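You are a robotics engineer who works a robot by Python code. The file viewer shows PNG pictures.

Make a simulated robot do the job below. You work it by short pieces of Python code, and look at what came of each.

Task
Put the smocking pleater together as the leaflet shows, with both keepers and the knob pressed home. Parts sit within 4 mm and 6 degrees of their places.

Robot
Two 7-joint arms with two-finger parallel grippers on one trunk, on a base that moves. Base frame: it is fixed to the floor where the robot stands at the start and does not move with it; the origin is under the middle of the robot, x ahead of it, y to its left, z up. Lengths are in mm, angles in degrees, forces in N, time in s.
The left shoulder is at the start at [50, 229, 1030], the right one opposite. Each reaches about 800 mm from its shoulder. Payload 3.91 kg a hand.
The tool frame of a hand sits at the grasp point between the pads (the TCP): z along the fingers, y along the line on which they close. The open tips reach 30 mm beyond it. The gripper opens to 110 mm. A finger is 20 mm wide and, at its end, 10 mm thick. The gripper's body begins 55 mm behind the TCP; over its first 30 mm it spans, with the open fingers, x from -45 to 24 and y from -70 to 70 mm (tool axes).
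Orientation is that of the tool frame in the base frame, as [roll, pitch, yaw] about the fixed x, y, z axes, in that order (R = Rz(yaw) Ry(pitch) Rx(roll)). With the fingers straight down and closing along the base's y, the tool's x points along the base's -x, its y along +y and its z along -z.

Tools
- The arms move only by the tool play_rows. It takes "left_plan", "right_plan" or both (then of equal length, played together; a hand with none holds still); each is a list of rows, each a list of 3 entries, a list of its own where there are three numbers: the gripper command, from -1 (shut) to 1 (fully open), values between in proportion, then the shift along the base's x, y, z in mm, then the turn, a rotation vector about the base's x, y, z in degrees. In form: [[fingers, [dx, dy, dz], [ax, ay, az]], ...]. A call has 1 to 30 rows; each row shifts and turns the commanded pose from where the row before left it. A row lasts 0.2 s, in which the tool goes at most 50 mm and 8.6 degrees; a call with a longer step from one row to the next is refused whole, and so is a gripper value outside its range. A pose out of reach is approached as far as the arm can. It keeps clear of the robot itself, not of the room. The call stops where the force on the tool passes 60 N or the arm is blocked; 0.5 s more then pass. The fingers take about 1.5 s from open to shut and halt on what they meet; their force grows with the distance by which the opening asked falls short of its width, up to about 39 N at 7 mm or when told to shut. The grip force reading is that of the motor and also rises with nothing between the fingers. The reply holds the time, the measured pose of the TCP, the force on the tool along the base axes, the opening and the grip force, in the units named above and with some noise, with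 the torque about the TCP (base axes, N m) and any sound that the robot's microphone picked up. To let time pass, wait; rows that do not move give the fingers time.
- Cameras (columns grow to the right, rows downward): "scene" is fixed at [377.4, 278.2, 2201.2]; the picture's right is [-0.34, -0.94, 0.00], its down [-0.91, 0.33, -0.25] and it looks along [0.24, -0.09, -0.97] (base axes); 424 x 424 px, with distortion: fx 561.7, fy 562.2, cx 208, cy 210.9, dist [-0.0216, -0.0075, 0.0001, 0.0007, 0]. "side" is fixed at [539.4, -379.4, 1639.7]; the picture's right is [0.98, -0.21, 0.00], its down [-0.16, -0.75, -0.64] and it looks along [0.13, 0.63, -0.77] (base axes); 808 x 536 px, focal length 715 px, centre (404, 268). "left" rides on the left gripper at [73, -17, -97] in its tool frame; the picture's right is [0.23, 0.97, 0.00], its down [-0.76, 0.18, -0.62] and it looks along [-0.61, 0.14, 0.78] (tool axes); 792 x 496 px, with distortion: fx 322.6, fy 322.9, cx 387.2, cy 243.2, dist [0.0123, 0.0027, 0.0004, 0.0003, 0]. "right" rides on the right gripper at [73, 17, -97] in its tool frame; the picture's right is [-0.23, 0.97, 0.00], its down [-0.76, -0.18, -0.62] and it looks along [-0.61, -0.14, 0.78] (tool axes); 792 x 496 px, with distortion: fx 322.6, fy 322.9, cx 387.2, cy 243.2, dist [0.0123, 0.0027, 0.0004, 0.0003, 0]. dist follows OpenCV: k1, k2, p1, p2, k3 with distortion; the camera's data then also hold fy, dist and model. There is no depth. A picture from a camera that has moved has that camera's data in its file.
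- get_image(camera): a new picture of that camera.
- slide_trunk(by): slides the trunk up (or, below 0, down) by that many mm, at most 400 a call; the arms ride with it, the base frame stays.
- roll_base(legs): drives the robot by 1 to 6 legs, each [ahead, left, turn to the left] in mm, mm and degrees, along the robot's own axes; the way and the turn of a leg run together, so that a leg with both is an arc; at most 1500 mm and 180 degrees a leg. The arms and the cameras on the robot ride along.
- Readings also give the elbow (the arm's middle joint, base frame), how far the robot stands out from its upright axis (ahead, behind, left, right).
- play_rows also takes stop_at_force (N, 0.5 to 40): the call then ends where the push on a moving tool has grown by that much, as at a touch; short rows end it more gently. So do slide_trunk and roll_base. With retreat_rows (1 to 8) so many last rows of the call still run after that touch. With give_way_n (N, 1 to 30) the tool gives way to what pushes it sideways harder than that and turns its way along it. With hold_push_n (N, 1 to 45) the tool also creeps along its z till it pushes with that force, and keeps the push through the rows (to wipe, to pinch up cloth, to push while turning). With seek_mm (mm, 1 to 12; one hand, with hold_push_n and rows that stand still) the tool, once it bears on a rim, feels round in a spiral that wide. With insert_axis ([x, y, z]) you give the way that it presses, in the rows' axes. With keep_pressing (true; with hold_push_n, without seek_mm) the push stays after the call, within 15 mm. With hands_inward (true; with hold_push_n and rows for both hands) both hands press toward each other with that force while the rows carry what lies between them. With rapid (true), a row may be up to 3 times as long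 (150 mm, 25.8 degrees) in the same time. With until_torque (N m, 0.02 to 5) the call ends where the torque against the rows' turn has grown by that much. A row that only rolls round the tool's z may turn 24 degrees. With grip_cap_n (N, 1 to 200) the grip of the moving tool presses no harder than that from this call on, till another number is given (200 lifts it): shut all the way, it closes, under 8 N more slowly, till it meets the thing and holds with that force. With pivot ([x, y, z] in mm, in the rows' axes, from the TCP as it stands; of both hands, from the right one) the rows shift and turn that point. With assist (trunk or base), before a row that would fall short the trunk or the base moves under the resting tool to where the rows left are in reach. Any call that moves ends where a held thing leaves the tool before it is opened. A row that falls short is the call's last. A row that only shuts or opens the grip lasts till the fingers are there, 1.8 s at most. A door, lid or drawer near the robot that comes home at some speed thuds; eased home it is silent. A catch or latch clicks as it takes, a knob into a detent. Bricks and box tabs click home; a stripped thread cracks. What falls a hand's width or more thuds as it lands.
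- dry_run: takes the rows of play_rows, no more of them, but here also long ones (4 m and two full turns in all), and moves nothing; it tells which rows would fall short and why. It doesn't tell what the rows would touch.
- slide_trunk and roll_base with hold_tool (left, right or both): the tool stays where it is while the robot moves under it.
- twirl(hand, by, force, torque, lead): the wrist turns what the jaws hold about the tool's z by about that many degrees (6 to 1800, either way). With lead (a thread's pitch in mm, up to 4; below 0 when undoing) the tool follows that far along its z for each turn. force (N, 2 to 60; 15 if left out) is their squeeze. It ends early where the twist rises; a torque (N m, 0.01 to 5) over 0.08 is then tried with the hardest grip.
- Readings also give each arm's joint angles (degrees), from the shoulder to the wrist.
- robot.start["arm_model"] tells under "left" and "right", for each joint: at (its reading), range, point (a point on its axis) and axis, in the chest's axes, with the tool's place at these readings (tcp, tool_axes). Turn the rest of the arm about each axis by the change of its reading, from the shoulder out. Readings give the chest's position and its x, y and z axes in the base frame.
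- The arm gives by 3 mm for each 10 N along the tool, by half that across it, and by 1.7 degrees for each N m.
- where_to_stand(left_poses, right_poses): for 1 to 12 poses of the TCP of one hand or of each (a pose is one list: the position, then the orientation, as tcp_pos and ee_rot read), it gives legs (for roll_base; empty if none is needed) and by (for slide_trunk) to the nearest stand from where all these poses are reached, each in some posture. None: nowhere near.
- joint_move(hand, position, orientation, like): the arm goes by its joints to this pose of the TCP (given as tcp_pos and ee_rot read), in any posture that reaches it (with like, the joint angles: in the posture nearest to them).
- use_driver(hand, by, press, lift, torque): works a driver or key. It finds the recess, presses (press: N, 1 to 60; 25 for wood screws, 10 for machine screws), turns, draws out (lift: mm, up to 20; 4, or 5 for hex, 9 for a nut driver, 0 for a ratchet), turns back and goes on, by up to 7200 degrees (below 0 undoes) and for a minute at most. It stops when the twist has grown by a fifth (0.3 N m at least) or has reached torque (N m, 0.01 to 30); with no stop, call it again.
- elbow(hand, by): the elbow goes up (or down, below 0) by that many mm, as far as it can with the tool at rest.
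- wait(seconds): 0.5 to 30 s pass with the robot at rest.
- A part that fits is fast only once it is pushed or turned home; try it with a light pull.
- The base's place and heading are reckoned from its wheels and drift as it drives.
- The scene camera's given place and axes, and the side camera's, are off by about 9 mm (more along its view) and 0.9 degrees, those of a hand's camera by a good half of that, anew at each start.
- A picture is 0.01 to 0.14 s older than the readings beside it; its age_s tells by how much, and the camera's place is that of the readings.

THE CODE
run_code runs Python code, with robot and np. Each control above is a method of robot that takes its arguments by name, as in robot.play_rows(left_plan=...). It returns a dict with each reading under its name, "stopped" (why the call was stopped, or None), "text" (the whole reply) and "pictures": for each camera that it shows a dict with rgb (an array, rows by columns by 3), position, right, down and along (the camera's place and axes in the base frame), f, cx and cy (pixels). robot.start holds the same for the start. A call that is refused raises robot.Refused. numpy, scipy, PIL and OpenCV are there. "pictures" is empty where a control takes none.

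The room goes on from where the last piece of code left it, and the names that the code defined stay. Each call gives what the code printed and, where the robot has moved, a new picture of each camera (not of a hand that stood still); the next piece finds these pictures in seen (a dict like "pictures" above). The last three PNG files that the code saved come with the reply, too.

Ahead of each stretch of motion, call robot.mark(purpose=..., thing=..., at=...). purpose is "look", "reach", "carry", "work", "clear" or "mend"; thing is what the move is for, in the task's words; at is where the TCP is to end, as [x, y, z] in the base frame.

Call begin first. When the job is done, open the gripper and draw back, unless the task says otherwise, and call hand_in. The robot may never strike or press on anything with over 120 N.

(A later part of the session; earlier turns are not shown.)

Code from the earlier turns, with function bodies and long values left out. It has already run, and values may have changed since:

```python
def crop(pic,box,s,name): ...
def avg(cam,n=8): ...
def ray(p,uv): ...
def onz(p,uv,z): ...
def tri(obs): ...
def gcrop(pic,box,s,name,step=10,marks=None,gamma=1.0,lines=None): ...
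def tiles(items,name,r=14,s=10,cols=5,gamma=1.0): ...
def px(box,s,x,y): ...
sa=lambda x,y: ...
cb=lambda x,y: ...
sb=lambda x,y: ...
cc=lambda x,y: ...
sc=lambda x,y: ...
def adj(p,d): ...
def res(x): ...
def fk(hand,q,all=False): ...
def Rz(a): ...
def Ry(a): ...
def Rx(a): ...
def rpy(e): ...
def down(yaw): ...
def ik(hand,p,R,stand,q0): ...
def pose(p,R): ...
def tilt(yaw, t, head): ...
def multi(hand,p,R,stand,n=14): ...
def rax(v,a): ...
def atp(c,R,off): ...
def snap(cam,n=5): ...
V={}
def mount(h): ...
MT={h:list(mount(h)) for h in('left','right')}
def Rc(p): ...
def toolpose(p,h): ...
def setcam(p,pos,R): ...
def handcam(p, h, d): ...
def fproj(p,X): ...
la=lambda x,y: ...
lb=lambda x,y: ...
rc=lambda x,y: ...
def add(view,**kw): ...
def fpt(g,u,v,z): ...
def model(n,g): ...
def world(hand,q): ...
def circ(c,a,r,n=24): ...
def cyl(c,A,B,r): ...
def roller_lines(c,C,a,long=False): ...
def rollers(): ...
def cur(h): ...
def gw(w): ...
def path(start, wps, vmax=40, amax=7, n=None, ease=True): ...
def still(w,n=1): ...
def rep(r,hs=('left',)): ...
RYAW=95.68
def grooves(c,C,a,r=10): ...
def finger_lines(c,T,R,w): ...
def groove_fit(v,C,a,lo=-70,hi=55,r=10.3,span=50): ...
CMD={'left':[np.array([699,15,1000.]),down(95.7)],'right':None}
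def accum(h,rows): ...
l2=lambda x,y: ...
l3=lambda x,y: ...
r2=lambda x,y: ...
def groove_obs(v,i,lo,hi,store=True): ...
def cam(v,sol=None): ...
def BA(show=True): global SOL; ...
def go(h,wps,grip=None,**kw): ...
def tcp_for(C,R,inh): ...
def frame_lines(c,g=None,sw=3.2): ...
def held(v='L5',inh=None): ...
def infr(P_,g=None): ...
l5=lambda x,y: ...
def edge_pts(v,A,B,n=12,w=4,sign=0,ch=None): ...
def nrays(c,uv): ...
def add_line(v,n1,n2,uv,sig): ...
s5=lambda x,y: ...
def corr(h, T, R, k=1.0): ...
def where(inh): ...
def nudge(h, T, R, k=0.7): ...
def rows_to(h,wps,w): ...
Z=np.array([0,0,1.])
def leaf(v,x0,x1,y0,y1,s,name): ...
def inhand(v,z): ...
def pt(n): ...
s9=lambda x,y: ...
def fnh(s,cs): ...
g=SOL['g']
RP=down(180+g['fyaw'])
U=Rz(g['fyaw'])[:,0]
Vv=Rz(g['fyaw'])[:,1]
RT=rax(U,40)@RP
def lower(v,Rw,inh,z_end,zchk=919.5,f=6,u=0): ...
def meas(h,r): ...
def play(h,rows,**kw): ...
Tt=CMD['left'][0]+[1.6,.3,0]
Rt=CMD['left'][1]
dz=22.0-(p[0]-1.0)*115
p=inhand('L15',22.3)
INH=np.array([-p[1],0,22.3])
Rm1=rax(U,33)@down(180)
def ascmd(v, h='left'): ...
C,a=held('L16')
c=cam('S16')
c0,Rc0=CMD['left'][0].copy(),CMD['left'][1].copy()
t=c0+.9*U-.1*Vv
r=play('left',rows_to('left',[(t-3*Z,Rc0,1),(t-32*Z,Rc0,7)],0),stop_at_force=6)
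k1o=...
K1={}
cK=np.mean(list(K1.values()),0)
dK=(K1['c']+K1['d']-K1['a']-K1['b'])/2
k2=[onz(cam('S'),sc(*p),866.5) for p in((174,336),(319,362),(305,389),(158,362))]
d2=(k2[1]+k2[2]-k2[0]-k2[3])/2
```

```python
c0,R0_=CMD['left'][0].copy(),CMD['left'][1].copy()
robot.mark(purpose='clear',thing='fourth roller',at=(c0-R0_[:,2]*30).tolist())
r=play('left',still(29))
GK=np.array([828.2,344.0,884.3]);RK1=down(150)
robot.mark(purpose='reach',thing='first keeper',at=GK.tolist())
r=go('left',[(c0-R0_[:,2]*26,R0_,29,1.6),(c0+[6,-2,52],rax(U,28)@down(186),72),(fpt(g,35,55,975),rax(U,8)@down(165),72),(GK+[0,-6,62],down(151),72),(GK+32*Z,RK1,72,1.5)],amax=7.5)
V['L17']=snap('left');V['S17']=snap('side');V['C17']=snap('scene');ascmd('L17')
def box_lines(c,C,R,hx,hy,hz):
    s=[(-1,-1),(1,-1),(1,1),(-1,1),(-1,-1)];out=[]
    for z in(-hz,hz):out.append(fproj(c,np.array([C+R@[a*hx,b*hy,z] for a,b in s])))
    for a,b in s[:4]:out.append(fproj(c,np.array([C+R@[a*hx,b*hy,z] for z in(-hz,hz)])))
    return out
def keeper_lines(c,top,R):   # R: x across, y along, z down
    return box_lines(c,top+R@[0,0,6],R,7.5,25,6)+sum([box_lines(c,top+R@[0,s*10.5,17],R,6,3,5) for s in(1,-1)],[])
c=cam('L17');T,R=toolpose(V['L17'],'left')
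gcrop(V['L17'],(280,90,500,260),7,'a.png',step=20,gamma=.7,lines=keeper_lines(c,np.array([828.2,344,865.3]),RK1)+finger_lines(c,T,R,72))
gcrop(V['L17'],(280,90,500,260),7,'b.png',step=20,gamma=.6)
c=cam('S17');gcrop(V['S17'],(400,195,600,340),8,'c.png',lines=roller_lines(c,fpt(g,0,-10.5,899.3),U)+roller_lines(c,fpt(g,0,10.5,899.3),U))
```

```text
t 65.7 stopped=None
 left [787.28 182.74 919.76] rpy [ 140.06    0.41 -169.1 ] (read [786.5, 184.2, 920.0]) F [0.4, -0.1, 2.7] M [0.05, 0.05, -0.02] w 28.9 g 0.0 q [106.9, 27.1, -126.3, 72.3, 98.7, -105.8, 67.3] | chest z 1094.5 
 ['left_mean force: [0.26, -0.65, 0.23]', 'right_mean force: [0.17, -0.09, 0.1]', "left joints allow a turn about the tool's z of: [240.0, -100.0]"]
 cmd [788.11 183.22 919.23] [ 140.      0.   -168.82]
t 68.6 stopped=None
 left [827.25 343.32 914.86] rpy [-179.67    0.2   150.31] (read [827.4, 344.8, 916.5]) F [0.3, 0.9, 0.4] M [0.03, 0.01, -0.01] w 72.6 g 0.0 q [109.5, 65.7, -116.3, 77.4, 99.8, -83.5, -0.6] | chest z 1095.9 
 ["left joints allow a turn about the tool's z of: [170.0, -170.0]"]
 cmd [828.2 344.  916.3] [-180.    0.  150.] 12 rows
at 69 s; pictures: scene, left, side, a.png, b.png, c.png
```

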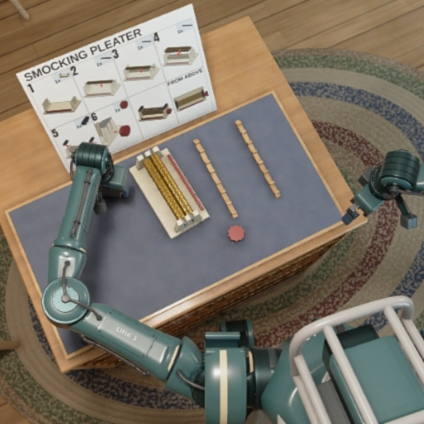

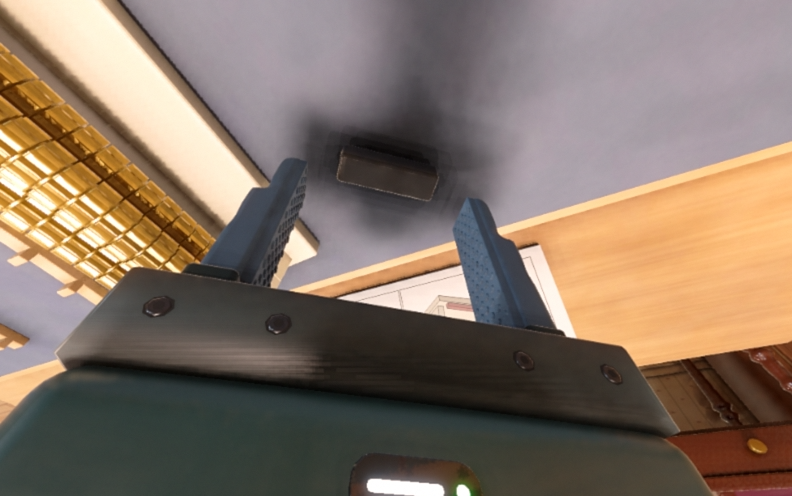

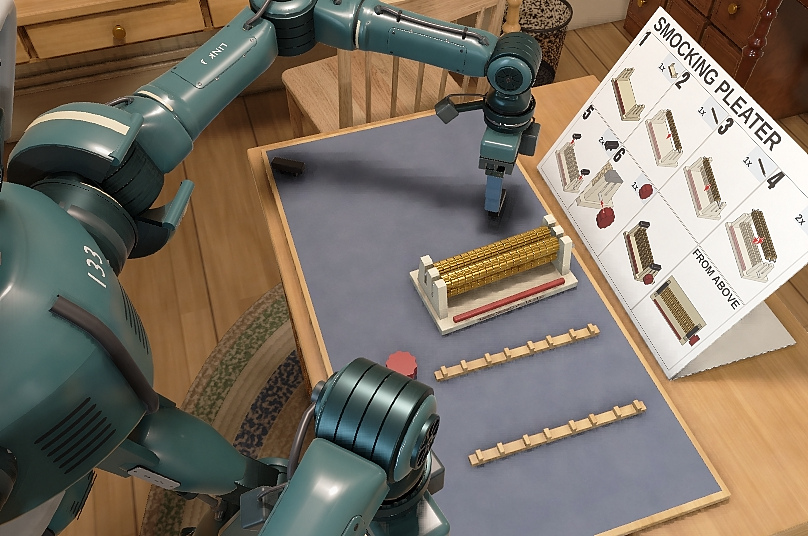

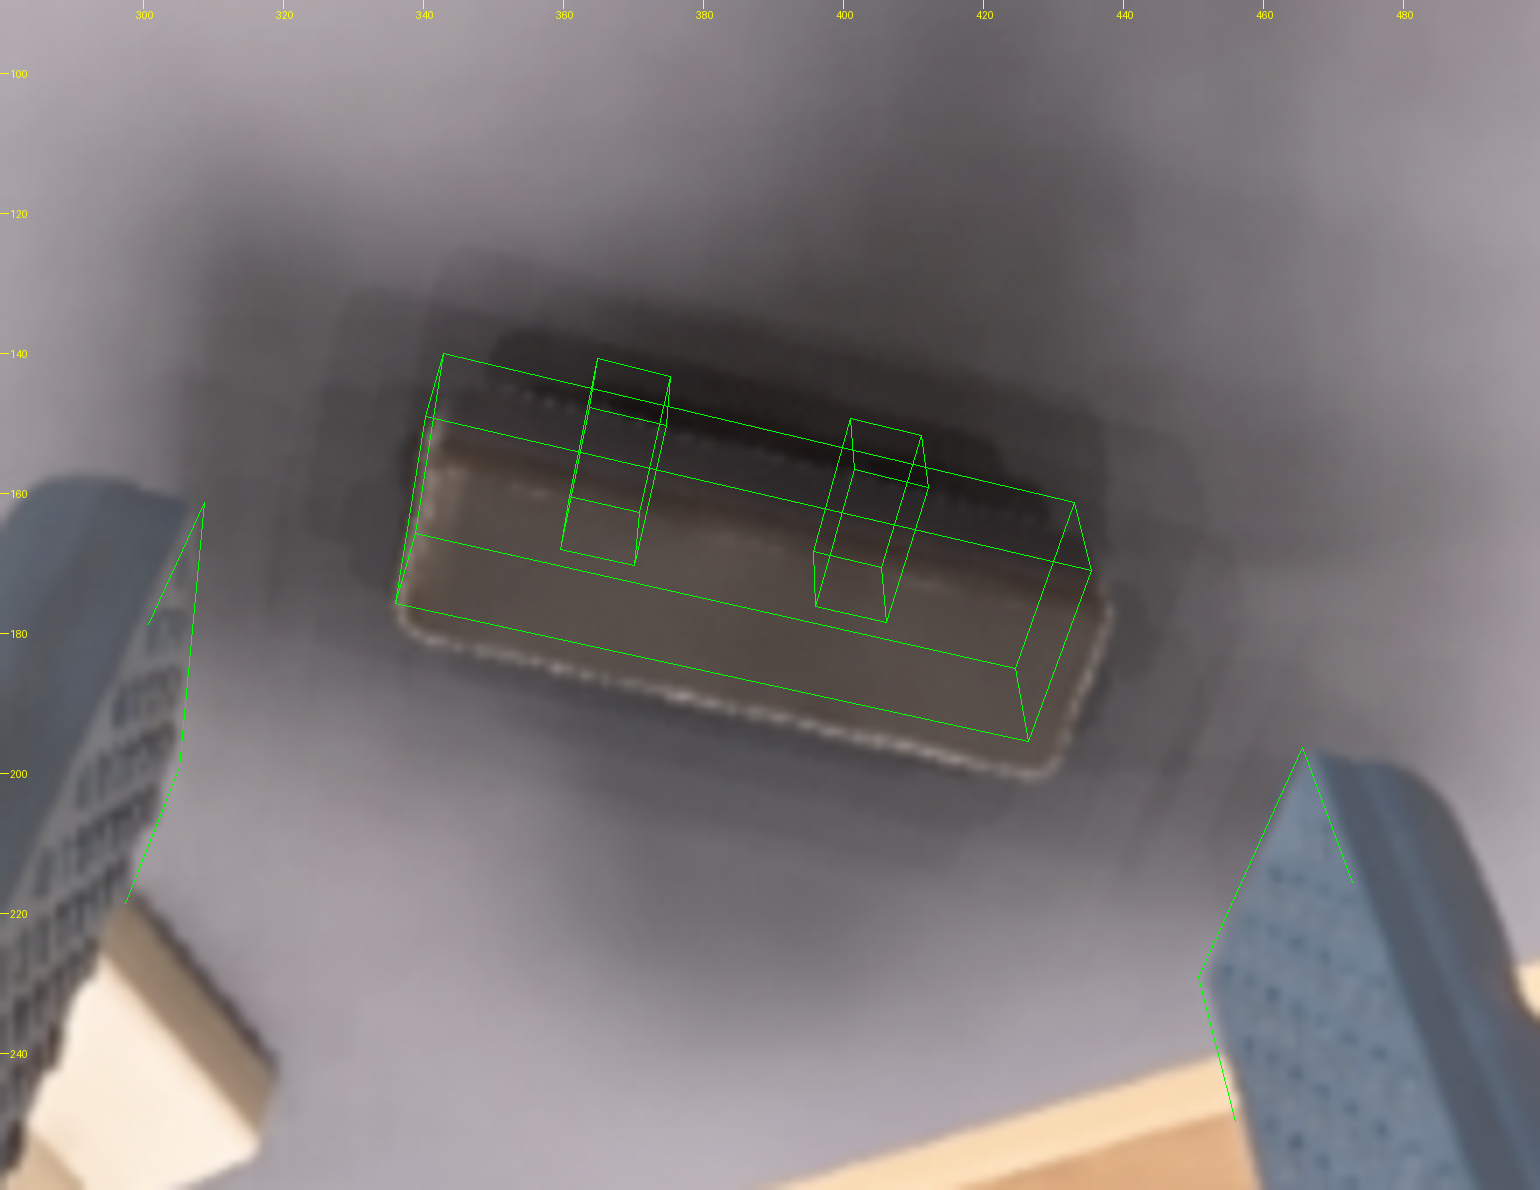

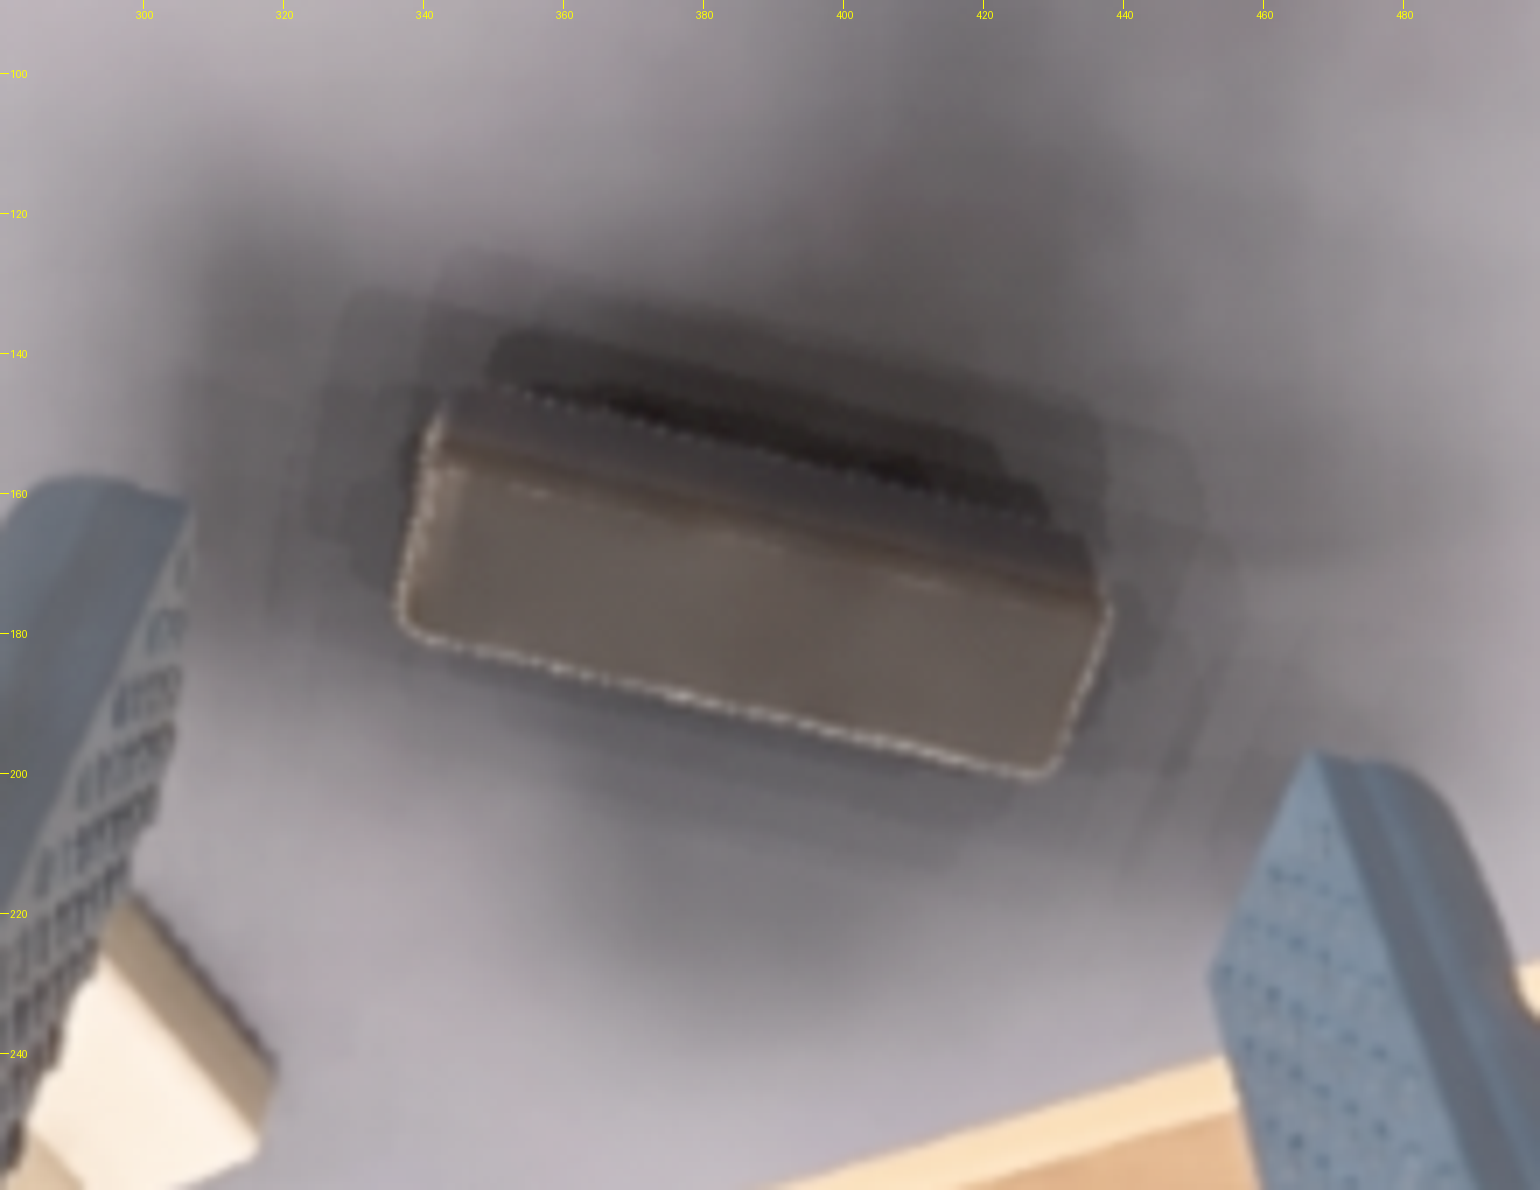

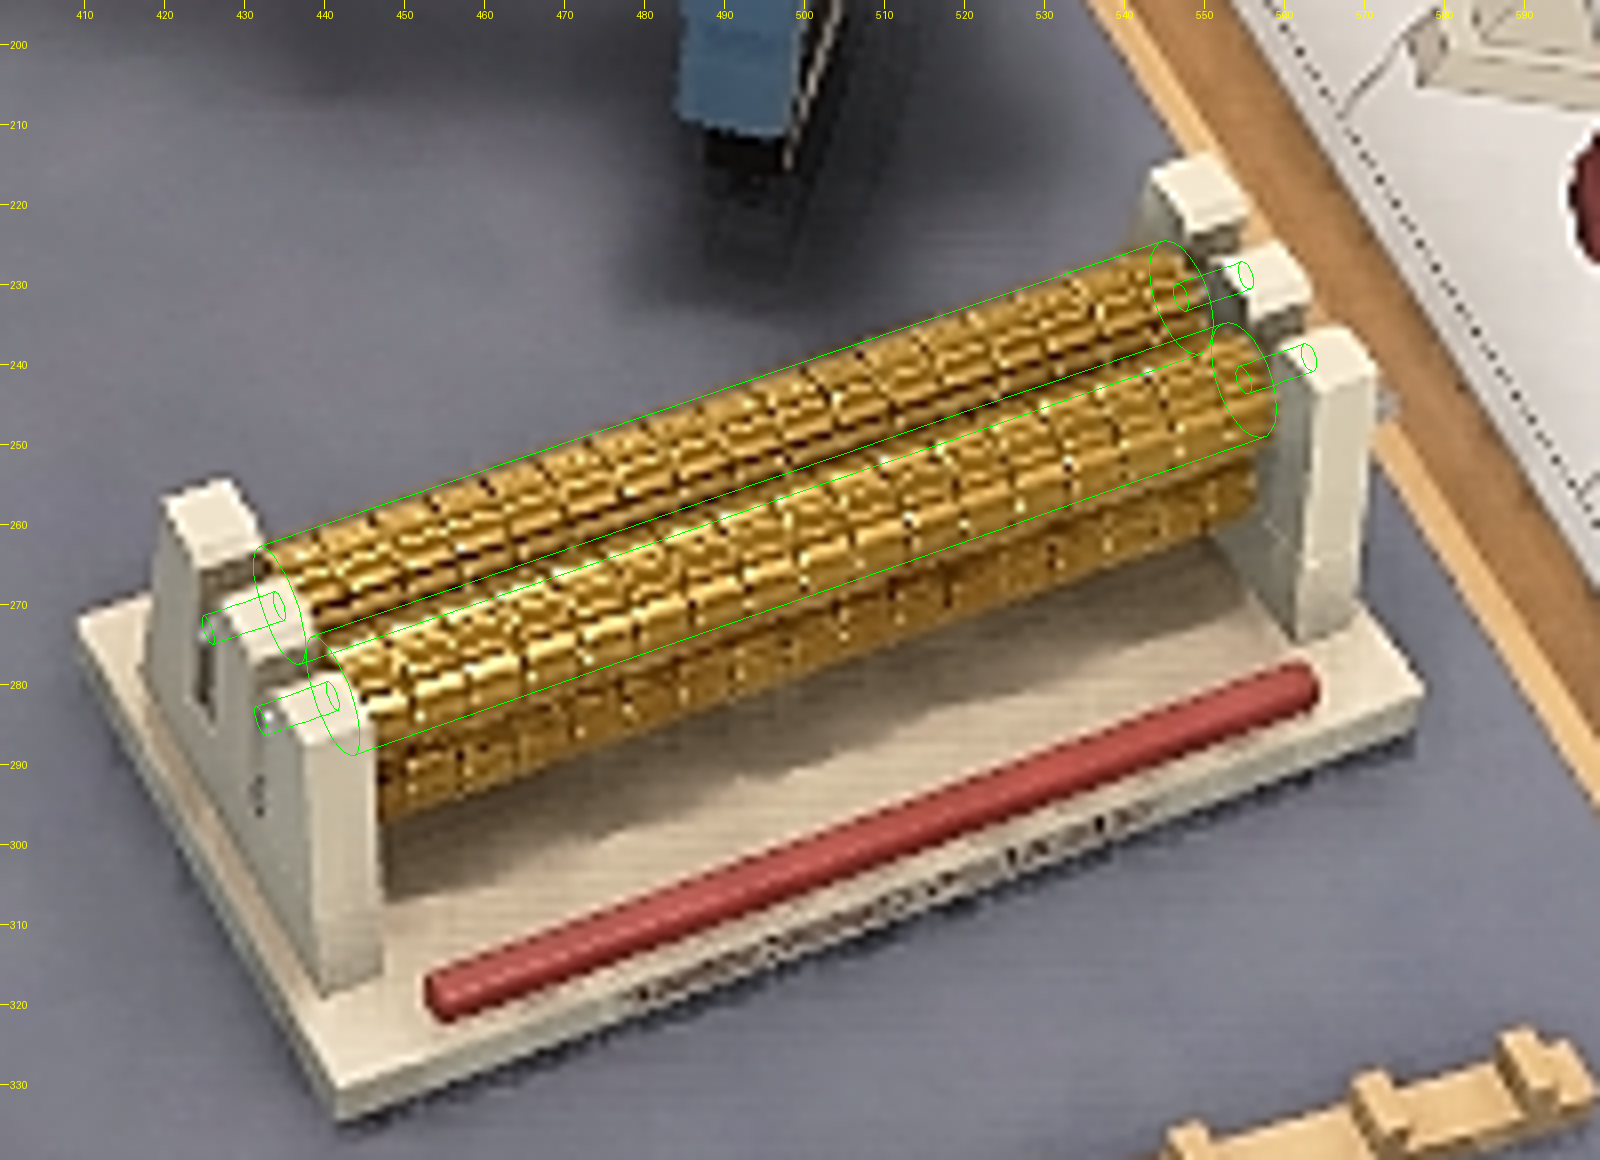

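```python
l17=lambda x,y:px((280,90),7,x,y)
cs_=[l17(422,440),l17(1117,600),l17(1050,785),l17(391,632)]
c=cam('L17');T,R=toolpose(V['L17'],'left')
for z in(865,866.5,868):
    Pk=np.array([R.T@(onz(c,u,z)-T) for u in cs_]);print(z,Pk.mean(0),'len',(Pk[1]+Pk[2]-Pk[0]-Pk[3])/2,'wid',(Pk[0]+Pk[1]-Pk[2]-Pk[3])/2)
print(fproj(c,model('fFB',g)),l17(257,1160))
Pk=np.array([onz(c,u,866.3) for u in cs_]);cK=Pk.mean(0);dK=Pk[1]+Pk[2]-Pk[0]-Pk[3];yawK=np.degrees(np.arctan2(dK[1],dK[0]))+90;print(cK,yawK)
Tt=np.array([cK[0],cK[1],885.0]);Rt=down(yawK)
assert np.linalg.norm(Tt[:2]-GK[:2])<5 and abs(yawK-150)<4
r=play('left',rows_to('left',[(Tt+15*Z,Rt,1),(Tt+4*Z,Rt,1),(Tt,Rt,1)],66))
r=play('left',still(0))
V['L18']=snap('left');ascmd('L18');c=cam('L18');T,R=toolpose(V['L18'],'left')
gcrop(V['L18'],(280,130,500,300),7,'a.png',step=20,gamma=.6,lines=keeper_lines(c,cK,Rt)+finger_lines(c,T,R,r['left_gripper_width']))
```

```text
865 [-2.5   1.42 51.3 ] len [-0.45 52.86 -0.  ] wid [16.13 -0.07  0.  ]
866.5 [-1.75  1.25 49.8 ] len [-0.44 52.35 -0.  ] wid [15.98 -0.07  0.  ]
868 [-1.    1.07 48.3 ] len [-0.44 51.84 -0.  ] wid [15.82 -0.07  0.  ]
[[315.95 252.53]] (316.2142857142857, 255.21428571428572)
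[830.44 344.17 866.3 ] 149.51708622337227
t 69.5 stopped=None
 left [828.87 344.39 884.8 ] rpy [-179.83    0.12  149.81] (read [829.2, 343.9, 884.7]) F [0.5, 0.1, -0.8] M [0.0, -0.01, -0.03] w 66.5 g 0.1 q [105.3, 65.2, -116.3, 76.5, 99.4, -79.5, -1.5] | chest z 1095.9 
 ["left joints allow a turn about the tool's z of: [170.0, -170.0]"]
 cmd [830.44 344.17 885.  ] [180.     0.   149.52]
t 70.6 stopped=None
 left [828.97 344.26 884.91] rpy [-179.82    0.13  149.8 ] (read [829.2, 343.8, 884.7]) F [0.2, -1.1, -0.2] M [0.0, 0.01, -0.01] w 50.5 g 39.1 q [105.3, 65.2, -116.3, 76.5, 99.4, -79.5, -1.5] | chest z 1095.9 
 ['left_mean force: [0.24, -0.02, -0.07]', 'right_mean force: [0.13, -0.01, 0.05]', "left joints allow a turn about the tool's z of: [170.0, -170.0]"]
 cmd [830.44 344.17 885.  ] [180.     0.   149.52]
at 71 s; pictures: scene, left, side, a.png
```

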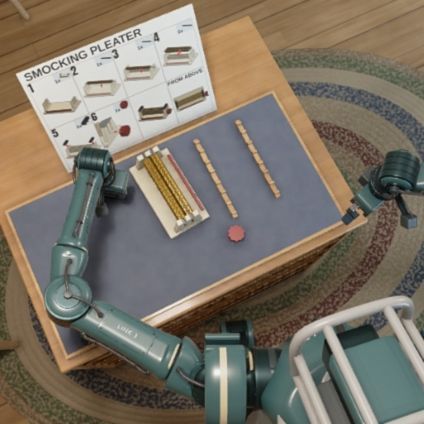

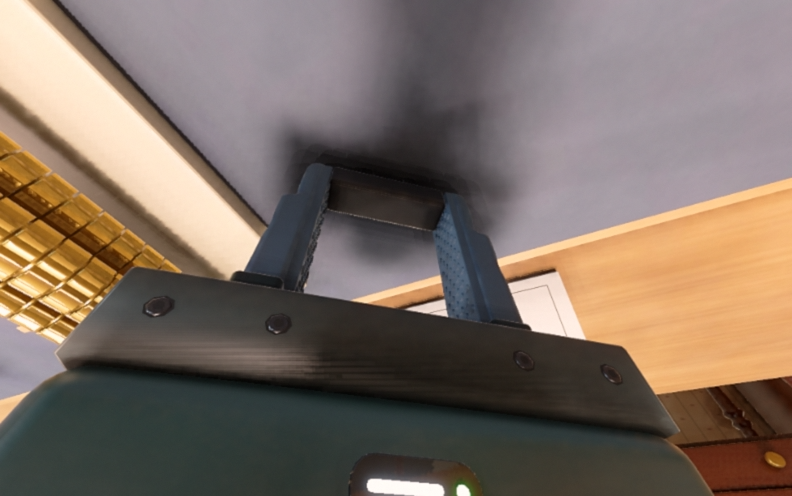

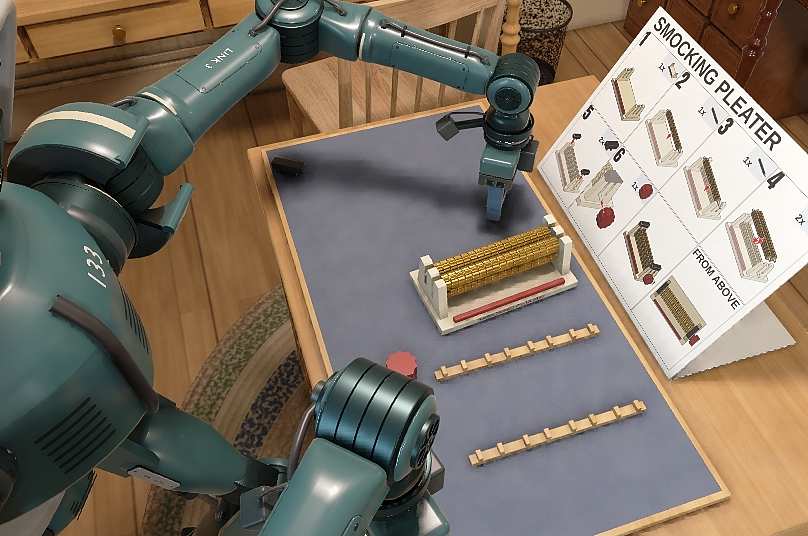

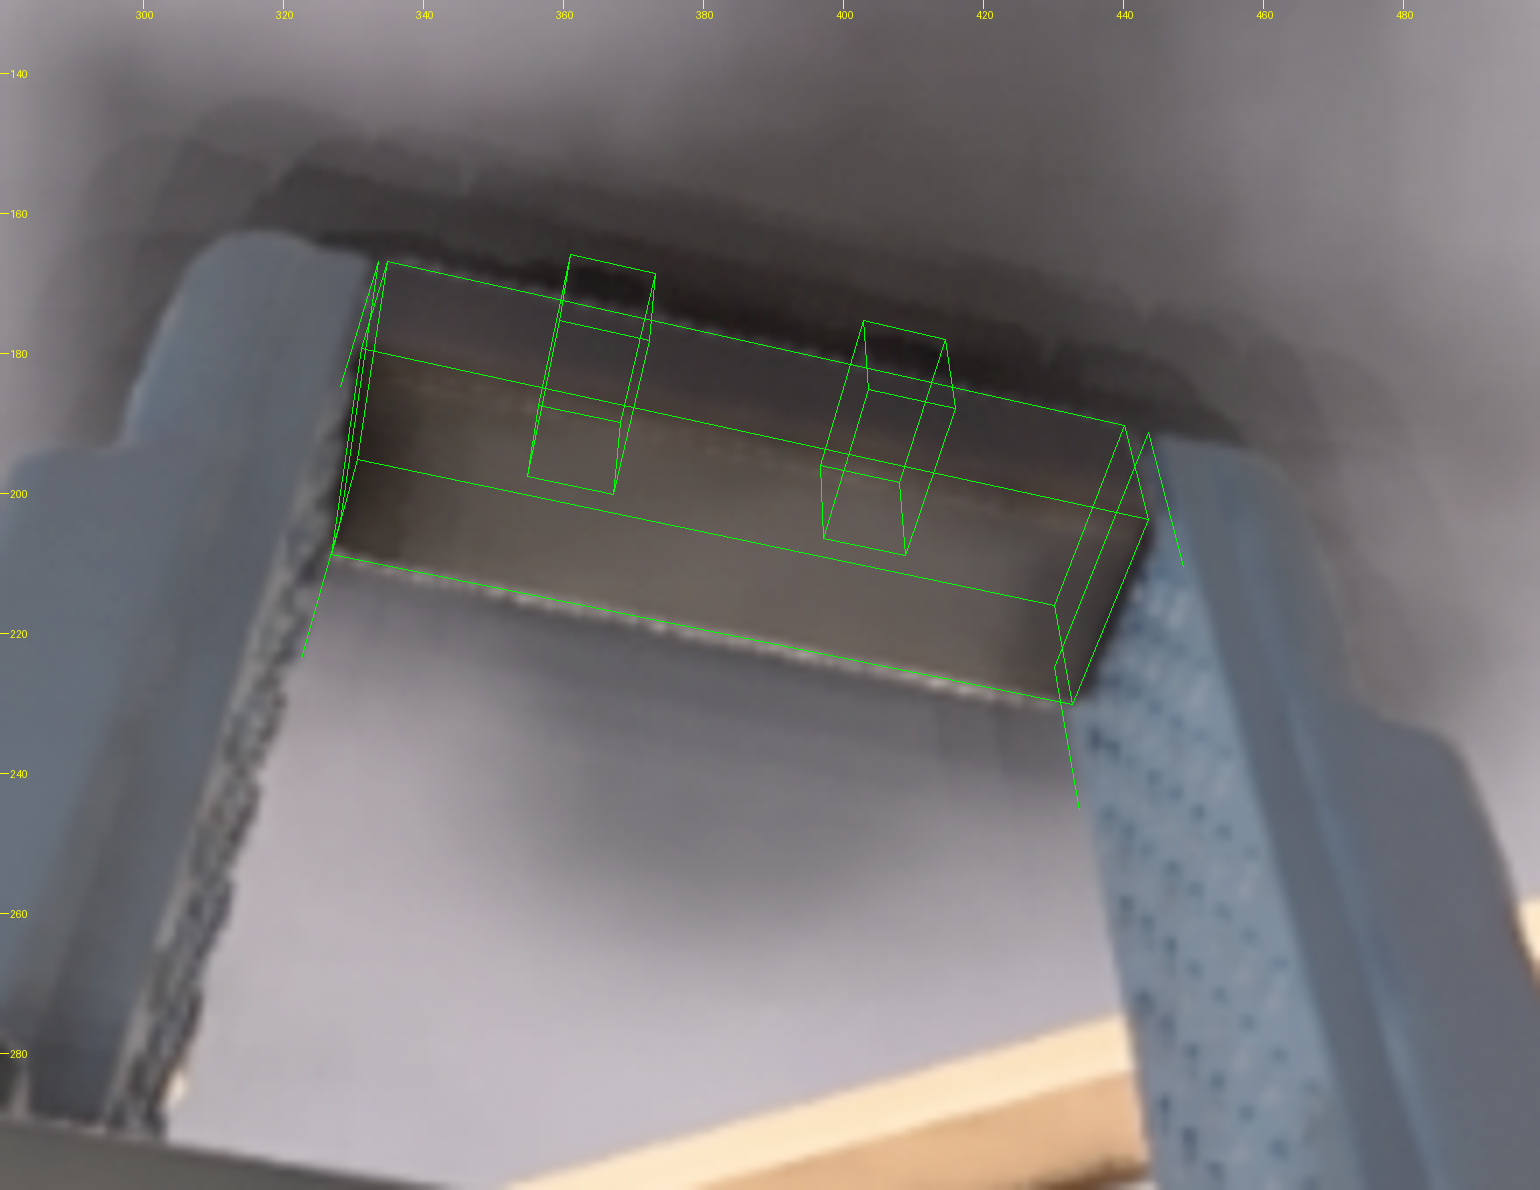

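```python
INK=np.array([-.3,0,18.7])
HK=tcp_for(fpt(g,94.1,0,946.5),RP,INK)
robot.mark(purpose='carry',thing='first keeper',at=(HK-20*Z).tolist())
c0=CMD['left'][0].copy()
r=go('left',[(c0+[0,-2,45],down(152),0,1.3),(c0+[14,-38,92],down(168),0),(HK+[-2,6,10],down(189),0),(HK,RP,0,2)])
V['L19']=snap('left');V['S19']=snap('side');ascmd('L19');c=cam('L19');T,R=toolpose(V['L19'],'left')
def keeper_lines(c,top,R):
    return box_lines(c,top+R@[0,0,6],R,7.75,26,6)+sum([box_lines(c,top+R@[0,s*10.5,17],R,6,3,5) for s in(1,-1)],[])
gcrop(V['L19'],(270,60,520,290),6,'a.png',step=20,gamma=.8,lines=keeper_lines(c,T+R@INK,R)+frame_lines(c))
gcrop(V['L19'],(270,60,520,290),6,'b.png',step=20,gamma=.8)
c=cam('S19');gcrop(V['S19'],(510,180,600,290),12,'c.png',lines=keeper_lines(c,T+R@INK,R))
```

```text
t 72.9 stopped=None
 left [873.56 224.52 964.49] rpy [-179.9     0.57 -168.72] (read [873.2, 225.9, 964.2]) F [-0.7, 0.6, 0.5] M [-0.02, 0.02, 0.02] w 50.5 g 38.6 q [110.2, 44.4, -115.7, 62.0, 107.6, -86.6, 44.9] | chest z 1091.6 
 ["left joints allow a turn about the tool's z of: [210.0, -130.0]"]
 cmd [874.6  225.73 965.2 ] [-180.      0.   -168.82] 9 rows
at 73 s; pictures: scene, left, side, a.png, b.png, c.png
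```

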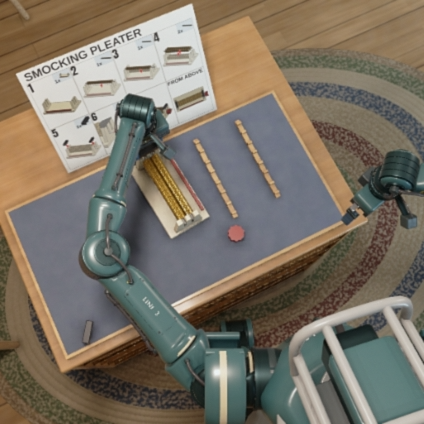

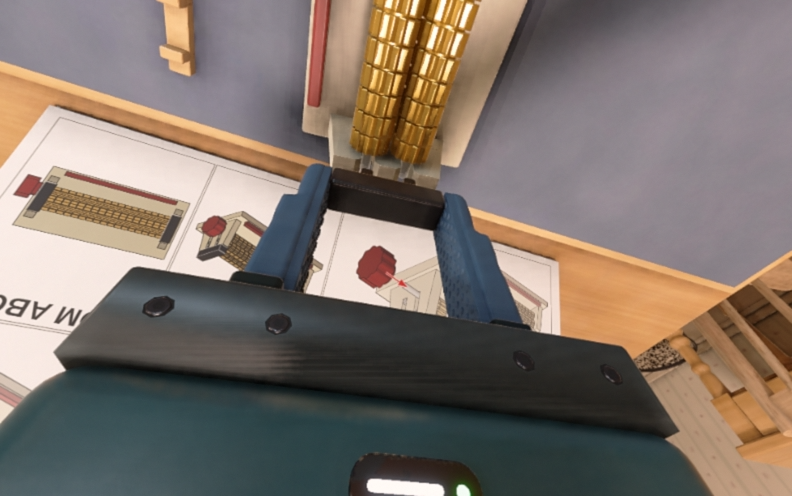

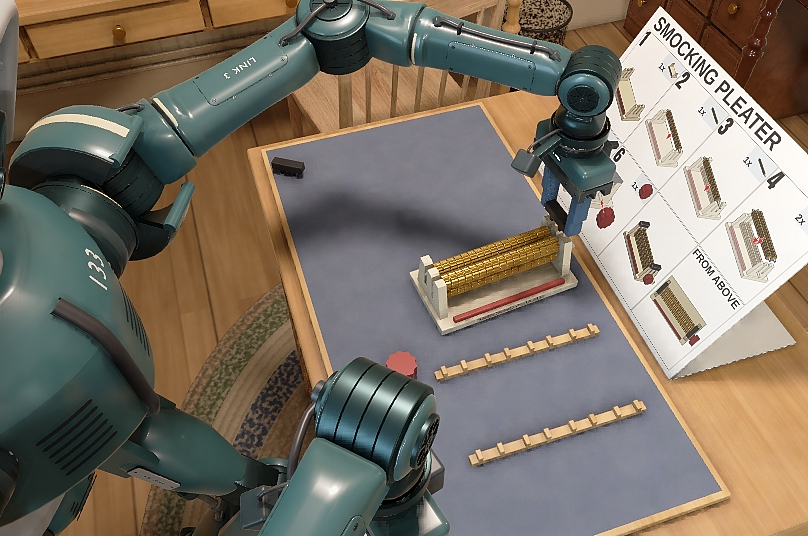

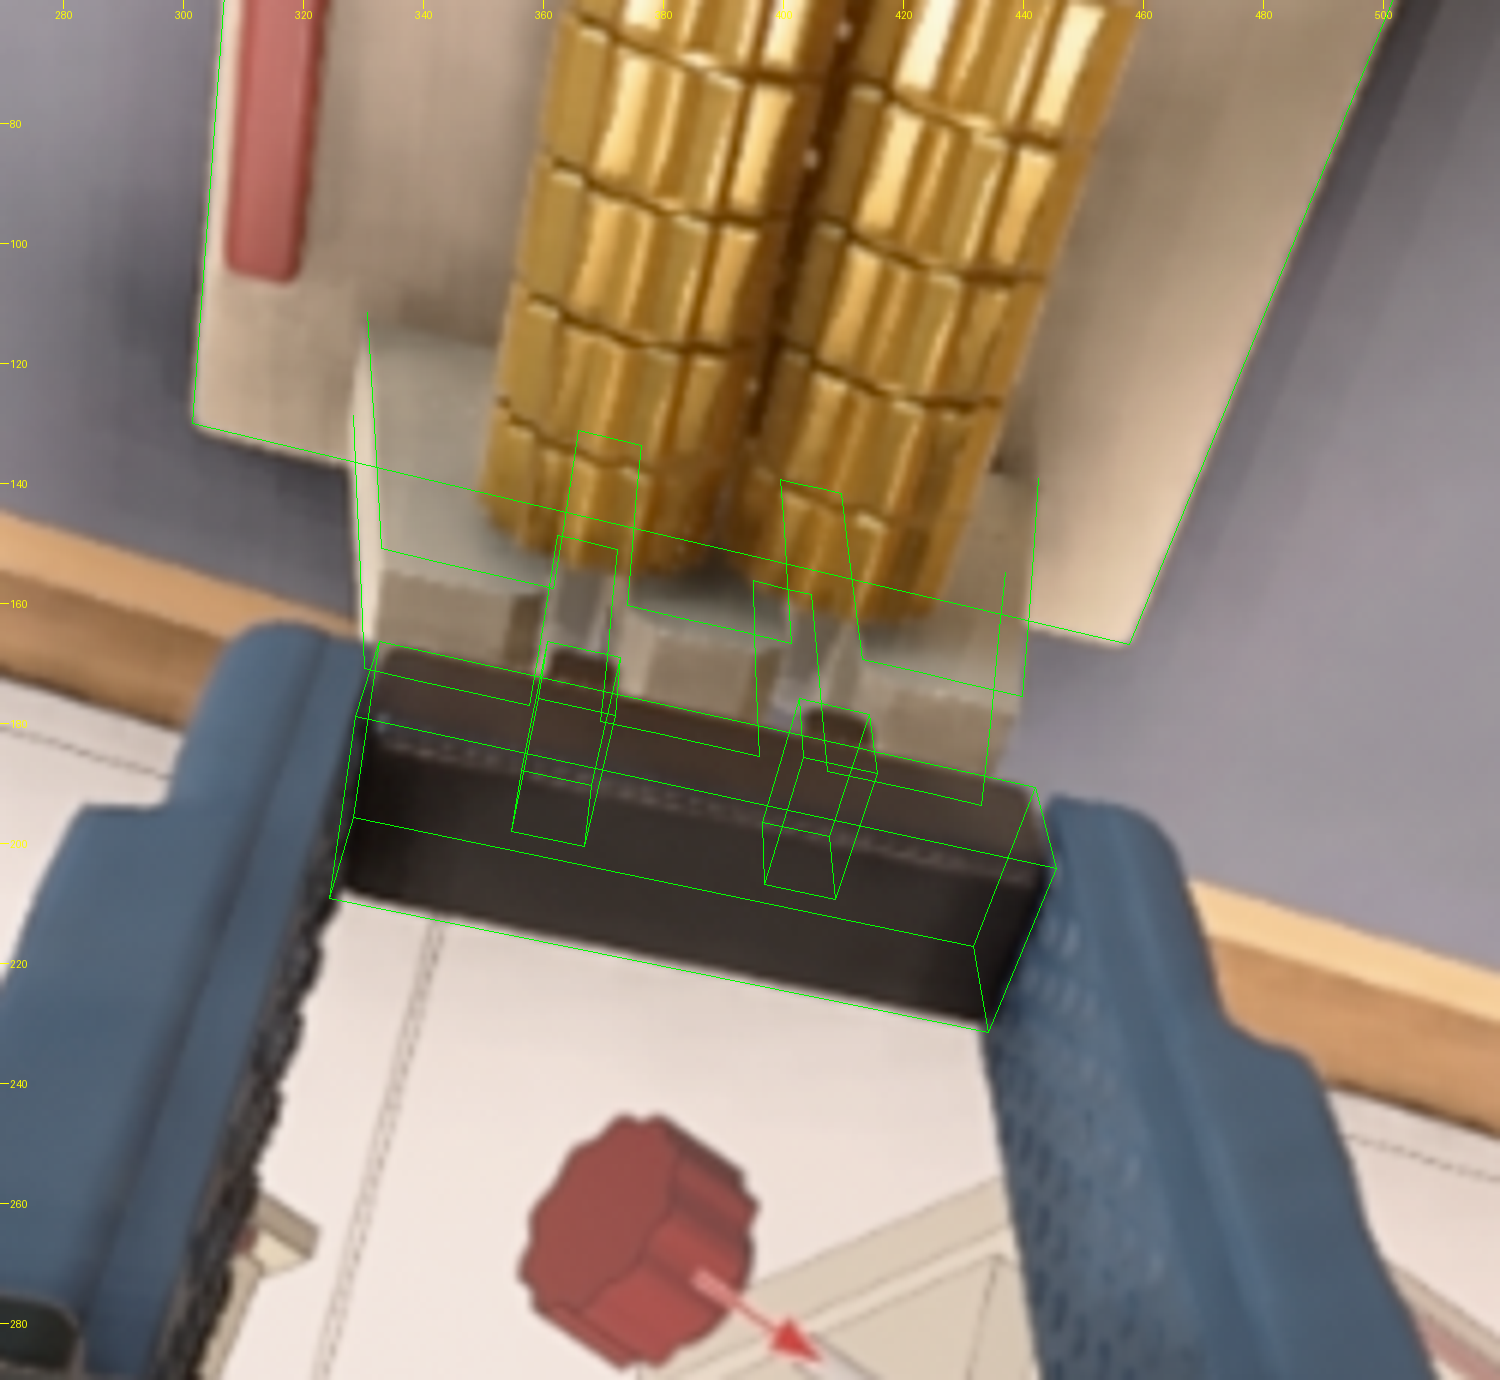

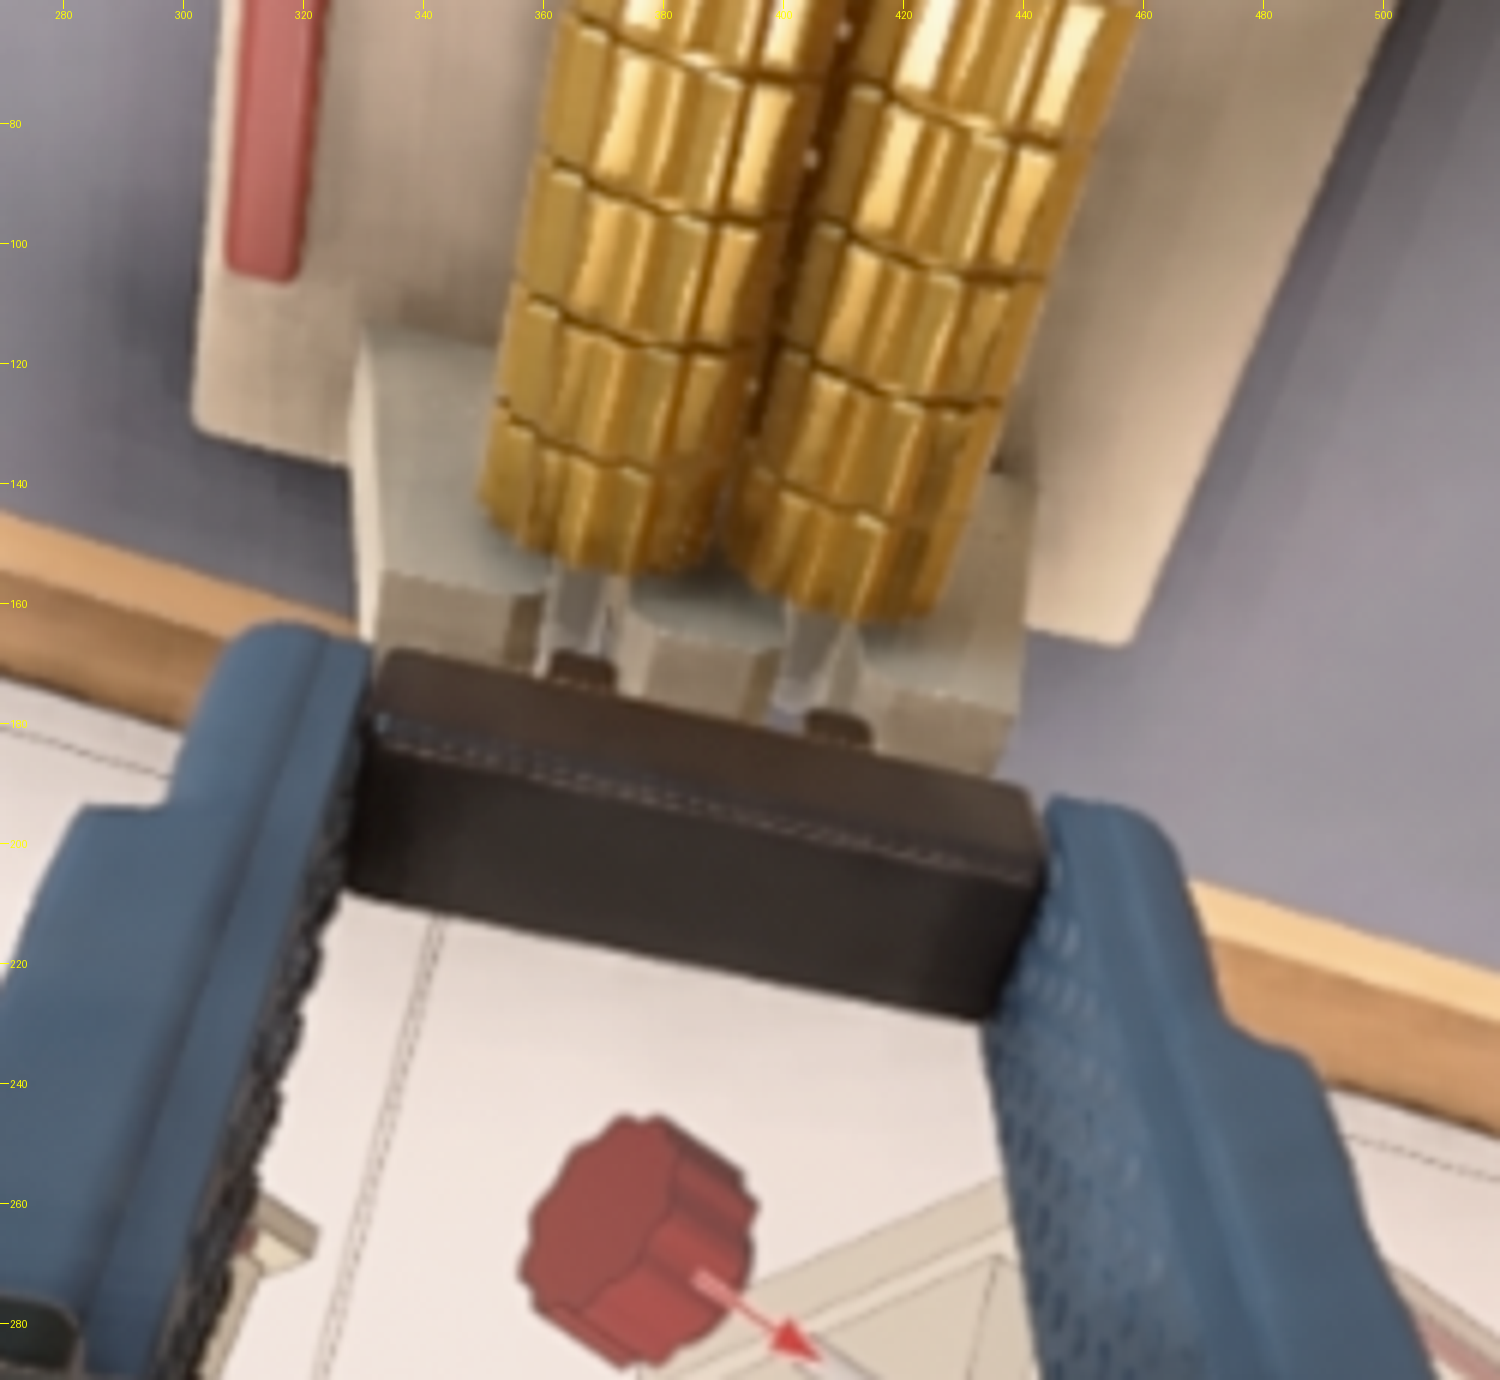

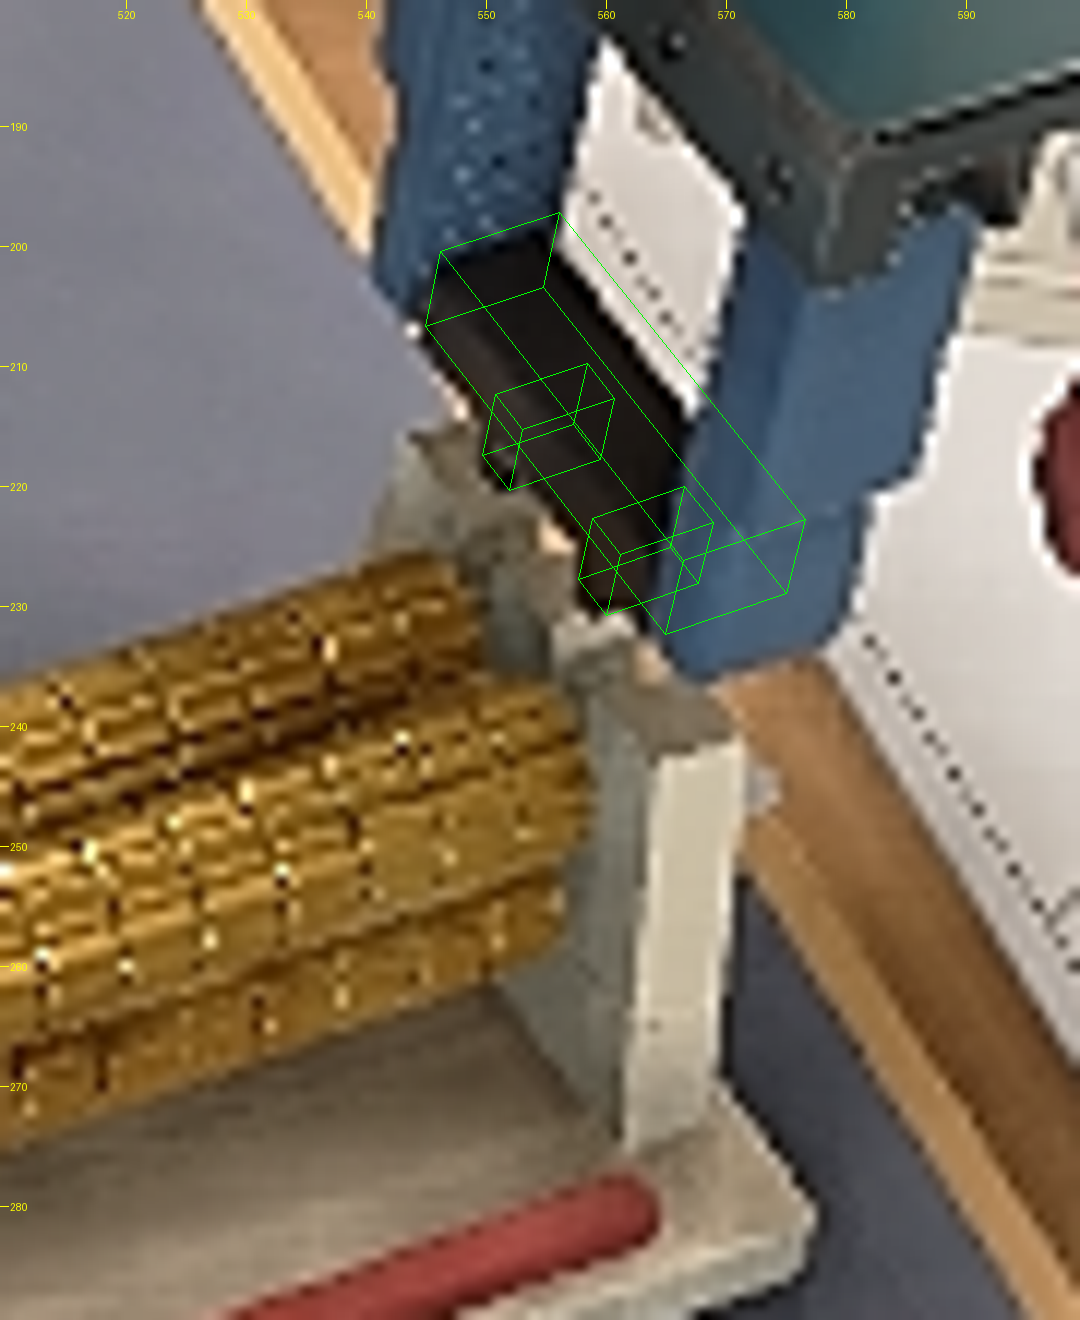

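```python
c0,Rc0=CMD['left'][0].copy(),CMD['left'][1].copy()
t=c0+1.1*U-.1*Vv
r=play('left',rows_to('left',[(t-4*Z,Rc0,1),(t-24*Z,Rc0,6)],0),stop_at_force=8)
print('keeper top',infr(meas('left',r)[0])-[0,0,18.7])
```

```text
t 74.9 stopped=stopped in row 7 (left hand): the force on the tool changed by as much as was asked; the commanded pose now lies on the row's line, as far along as the tool got
 left [874.83 225.69 946.82] rpy [-179.94    0.34 -168.82] (read [876.5, 227.3, 946.2]) F [1.1, 1.1, 2.9] M [0.01, -0.01, 0.01] w 50.5 g 39.0 q [107.8, 44.5, -115.2, 61.7, 106.9, -85.0, 44.7] | chest z 1091.5 
 ["left joints allow a turn about the tool's z of: [210.0, -130.0]", 'heard: snap', "stopped in row 7 (left hand): the force on the tool changed by as much as was asked; the commanded pose now lies on the row's line, as far along as the tool got"]
 cmd [875.7  225.84 946.51] [-180.      0.   -168.82]
keeper top [ 94.99   0.55 927.81]
at 75 s; pictures: scene, left, side
```

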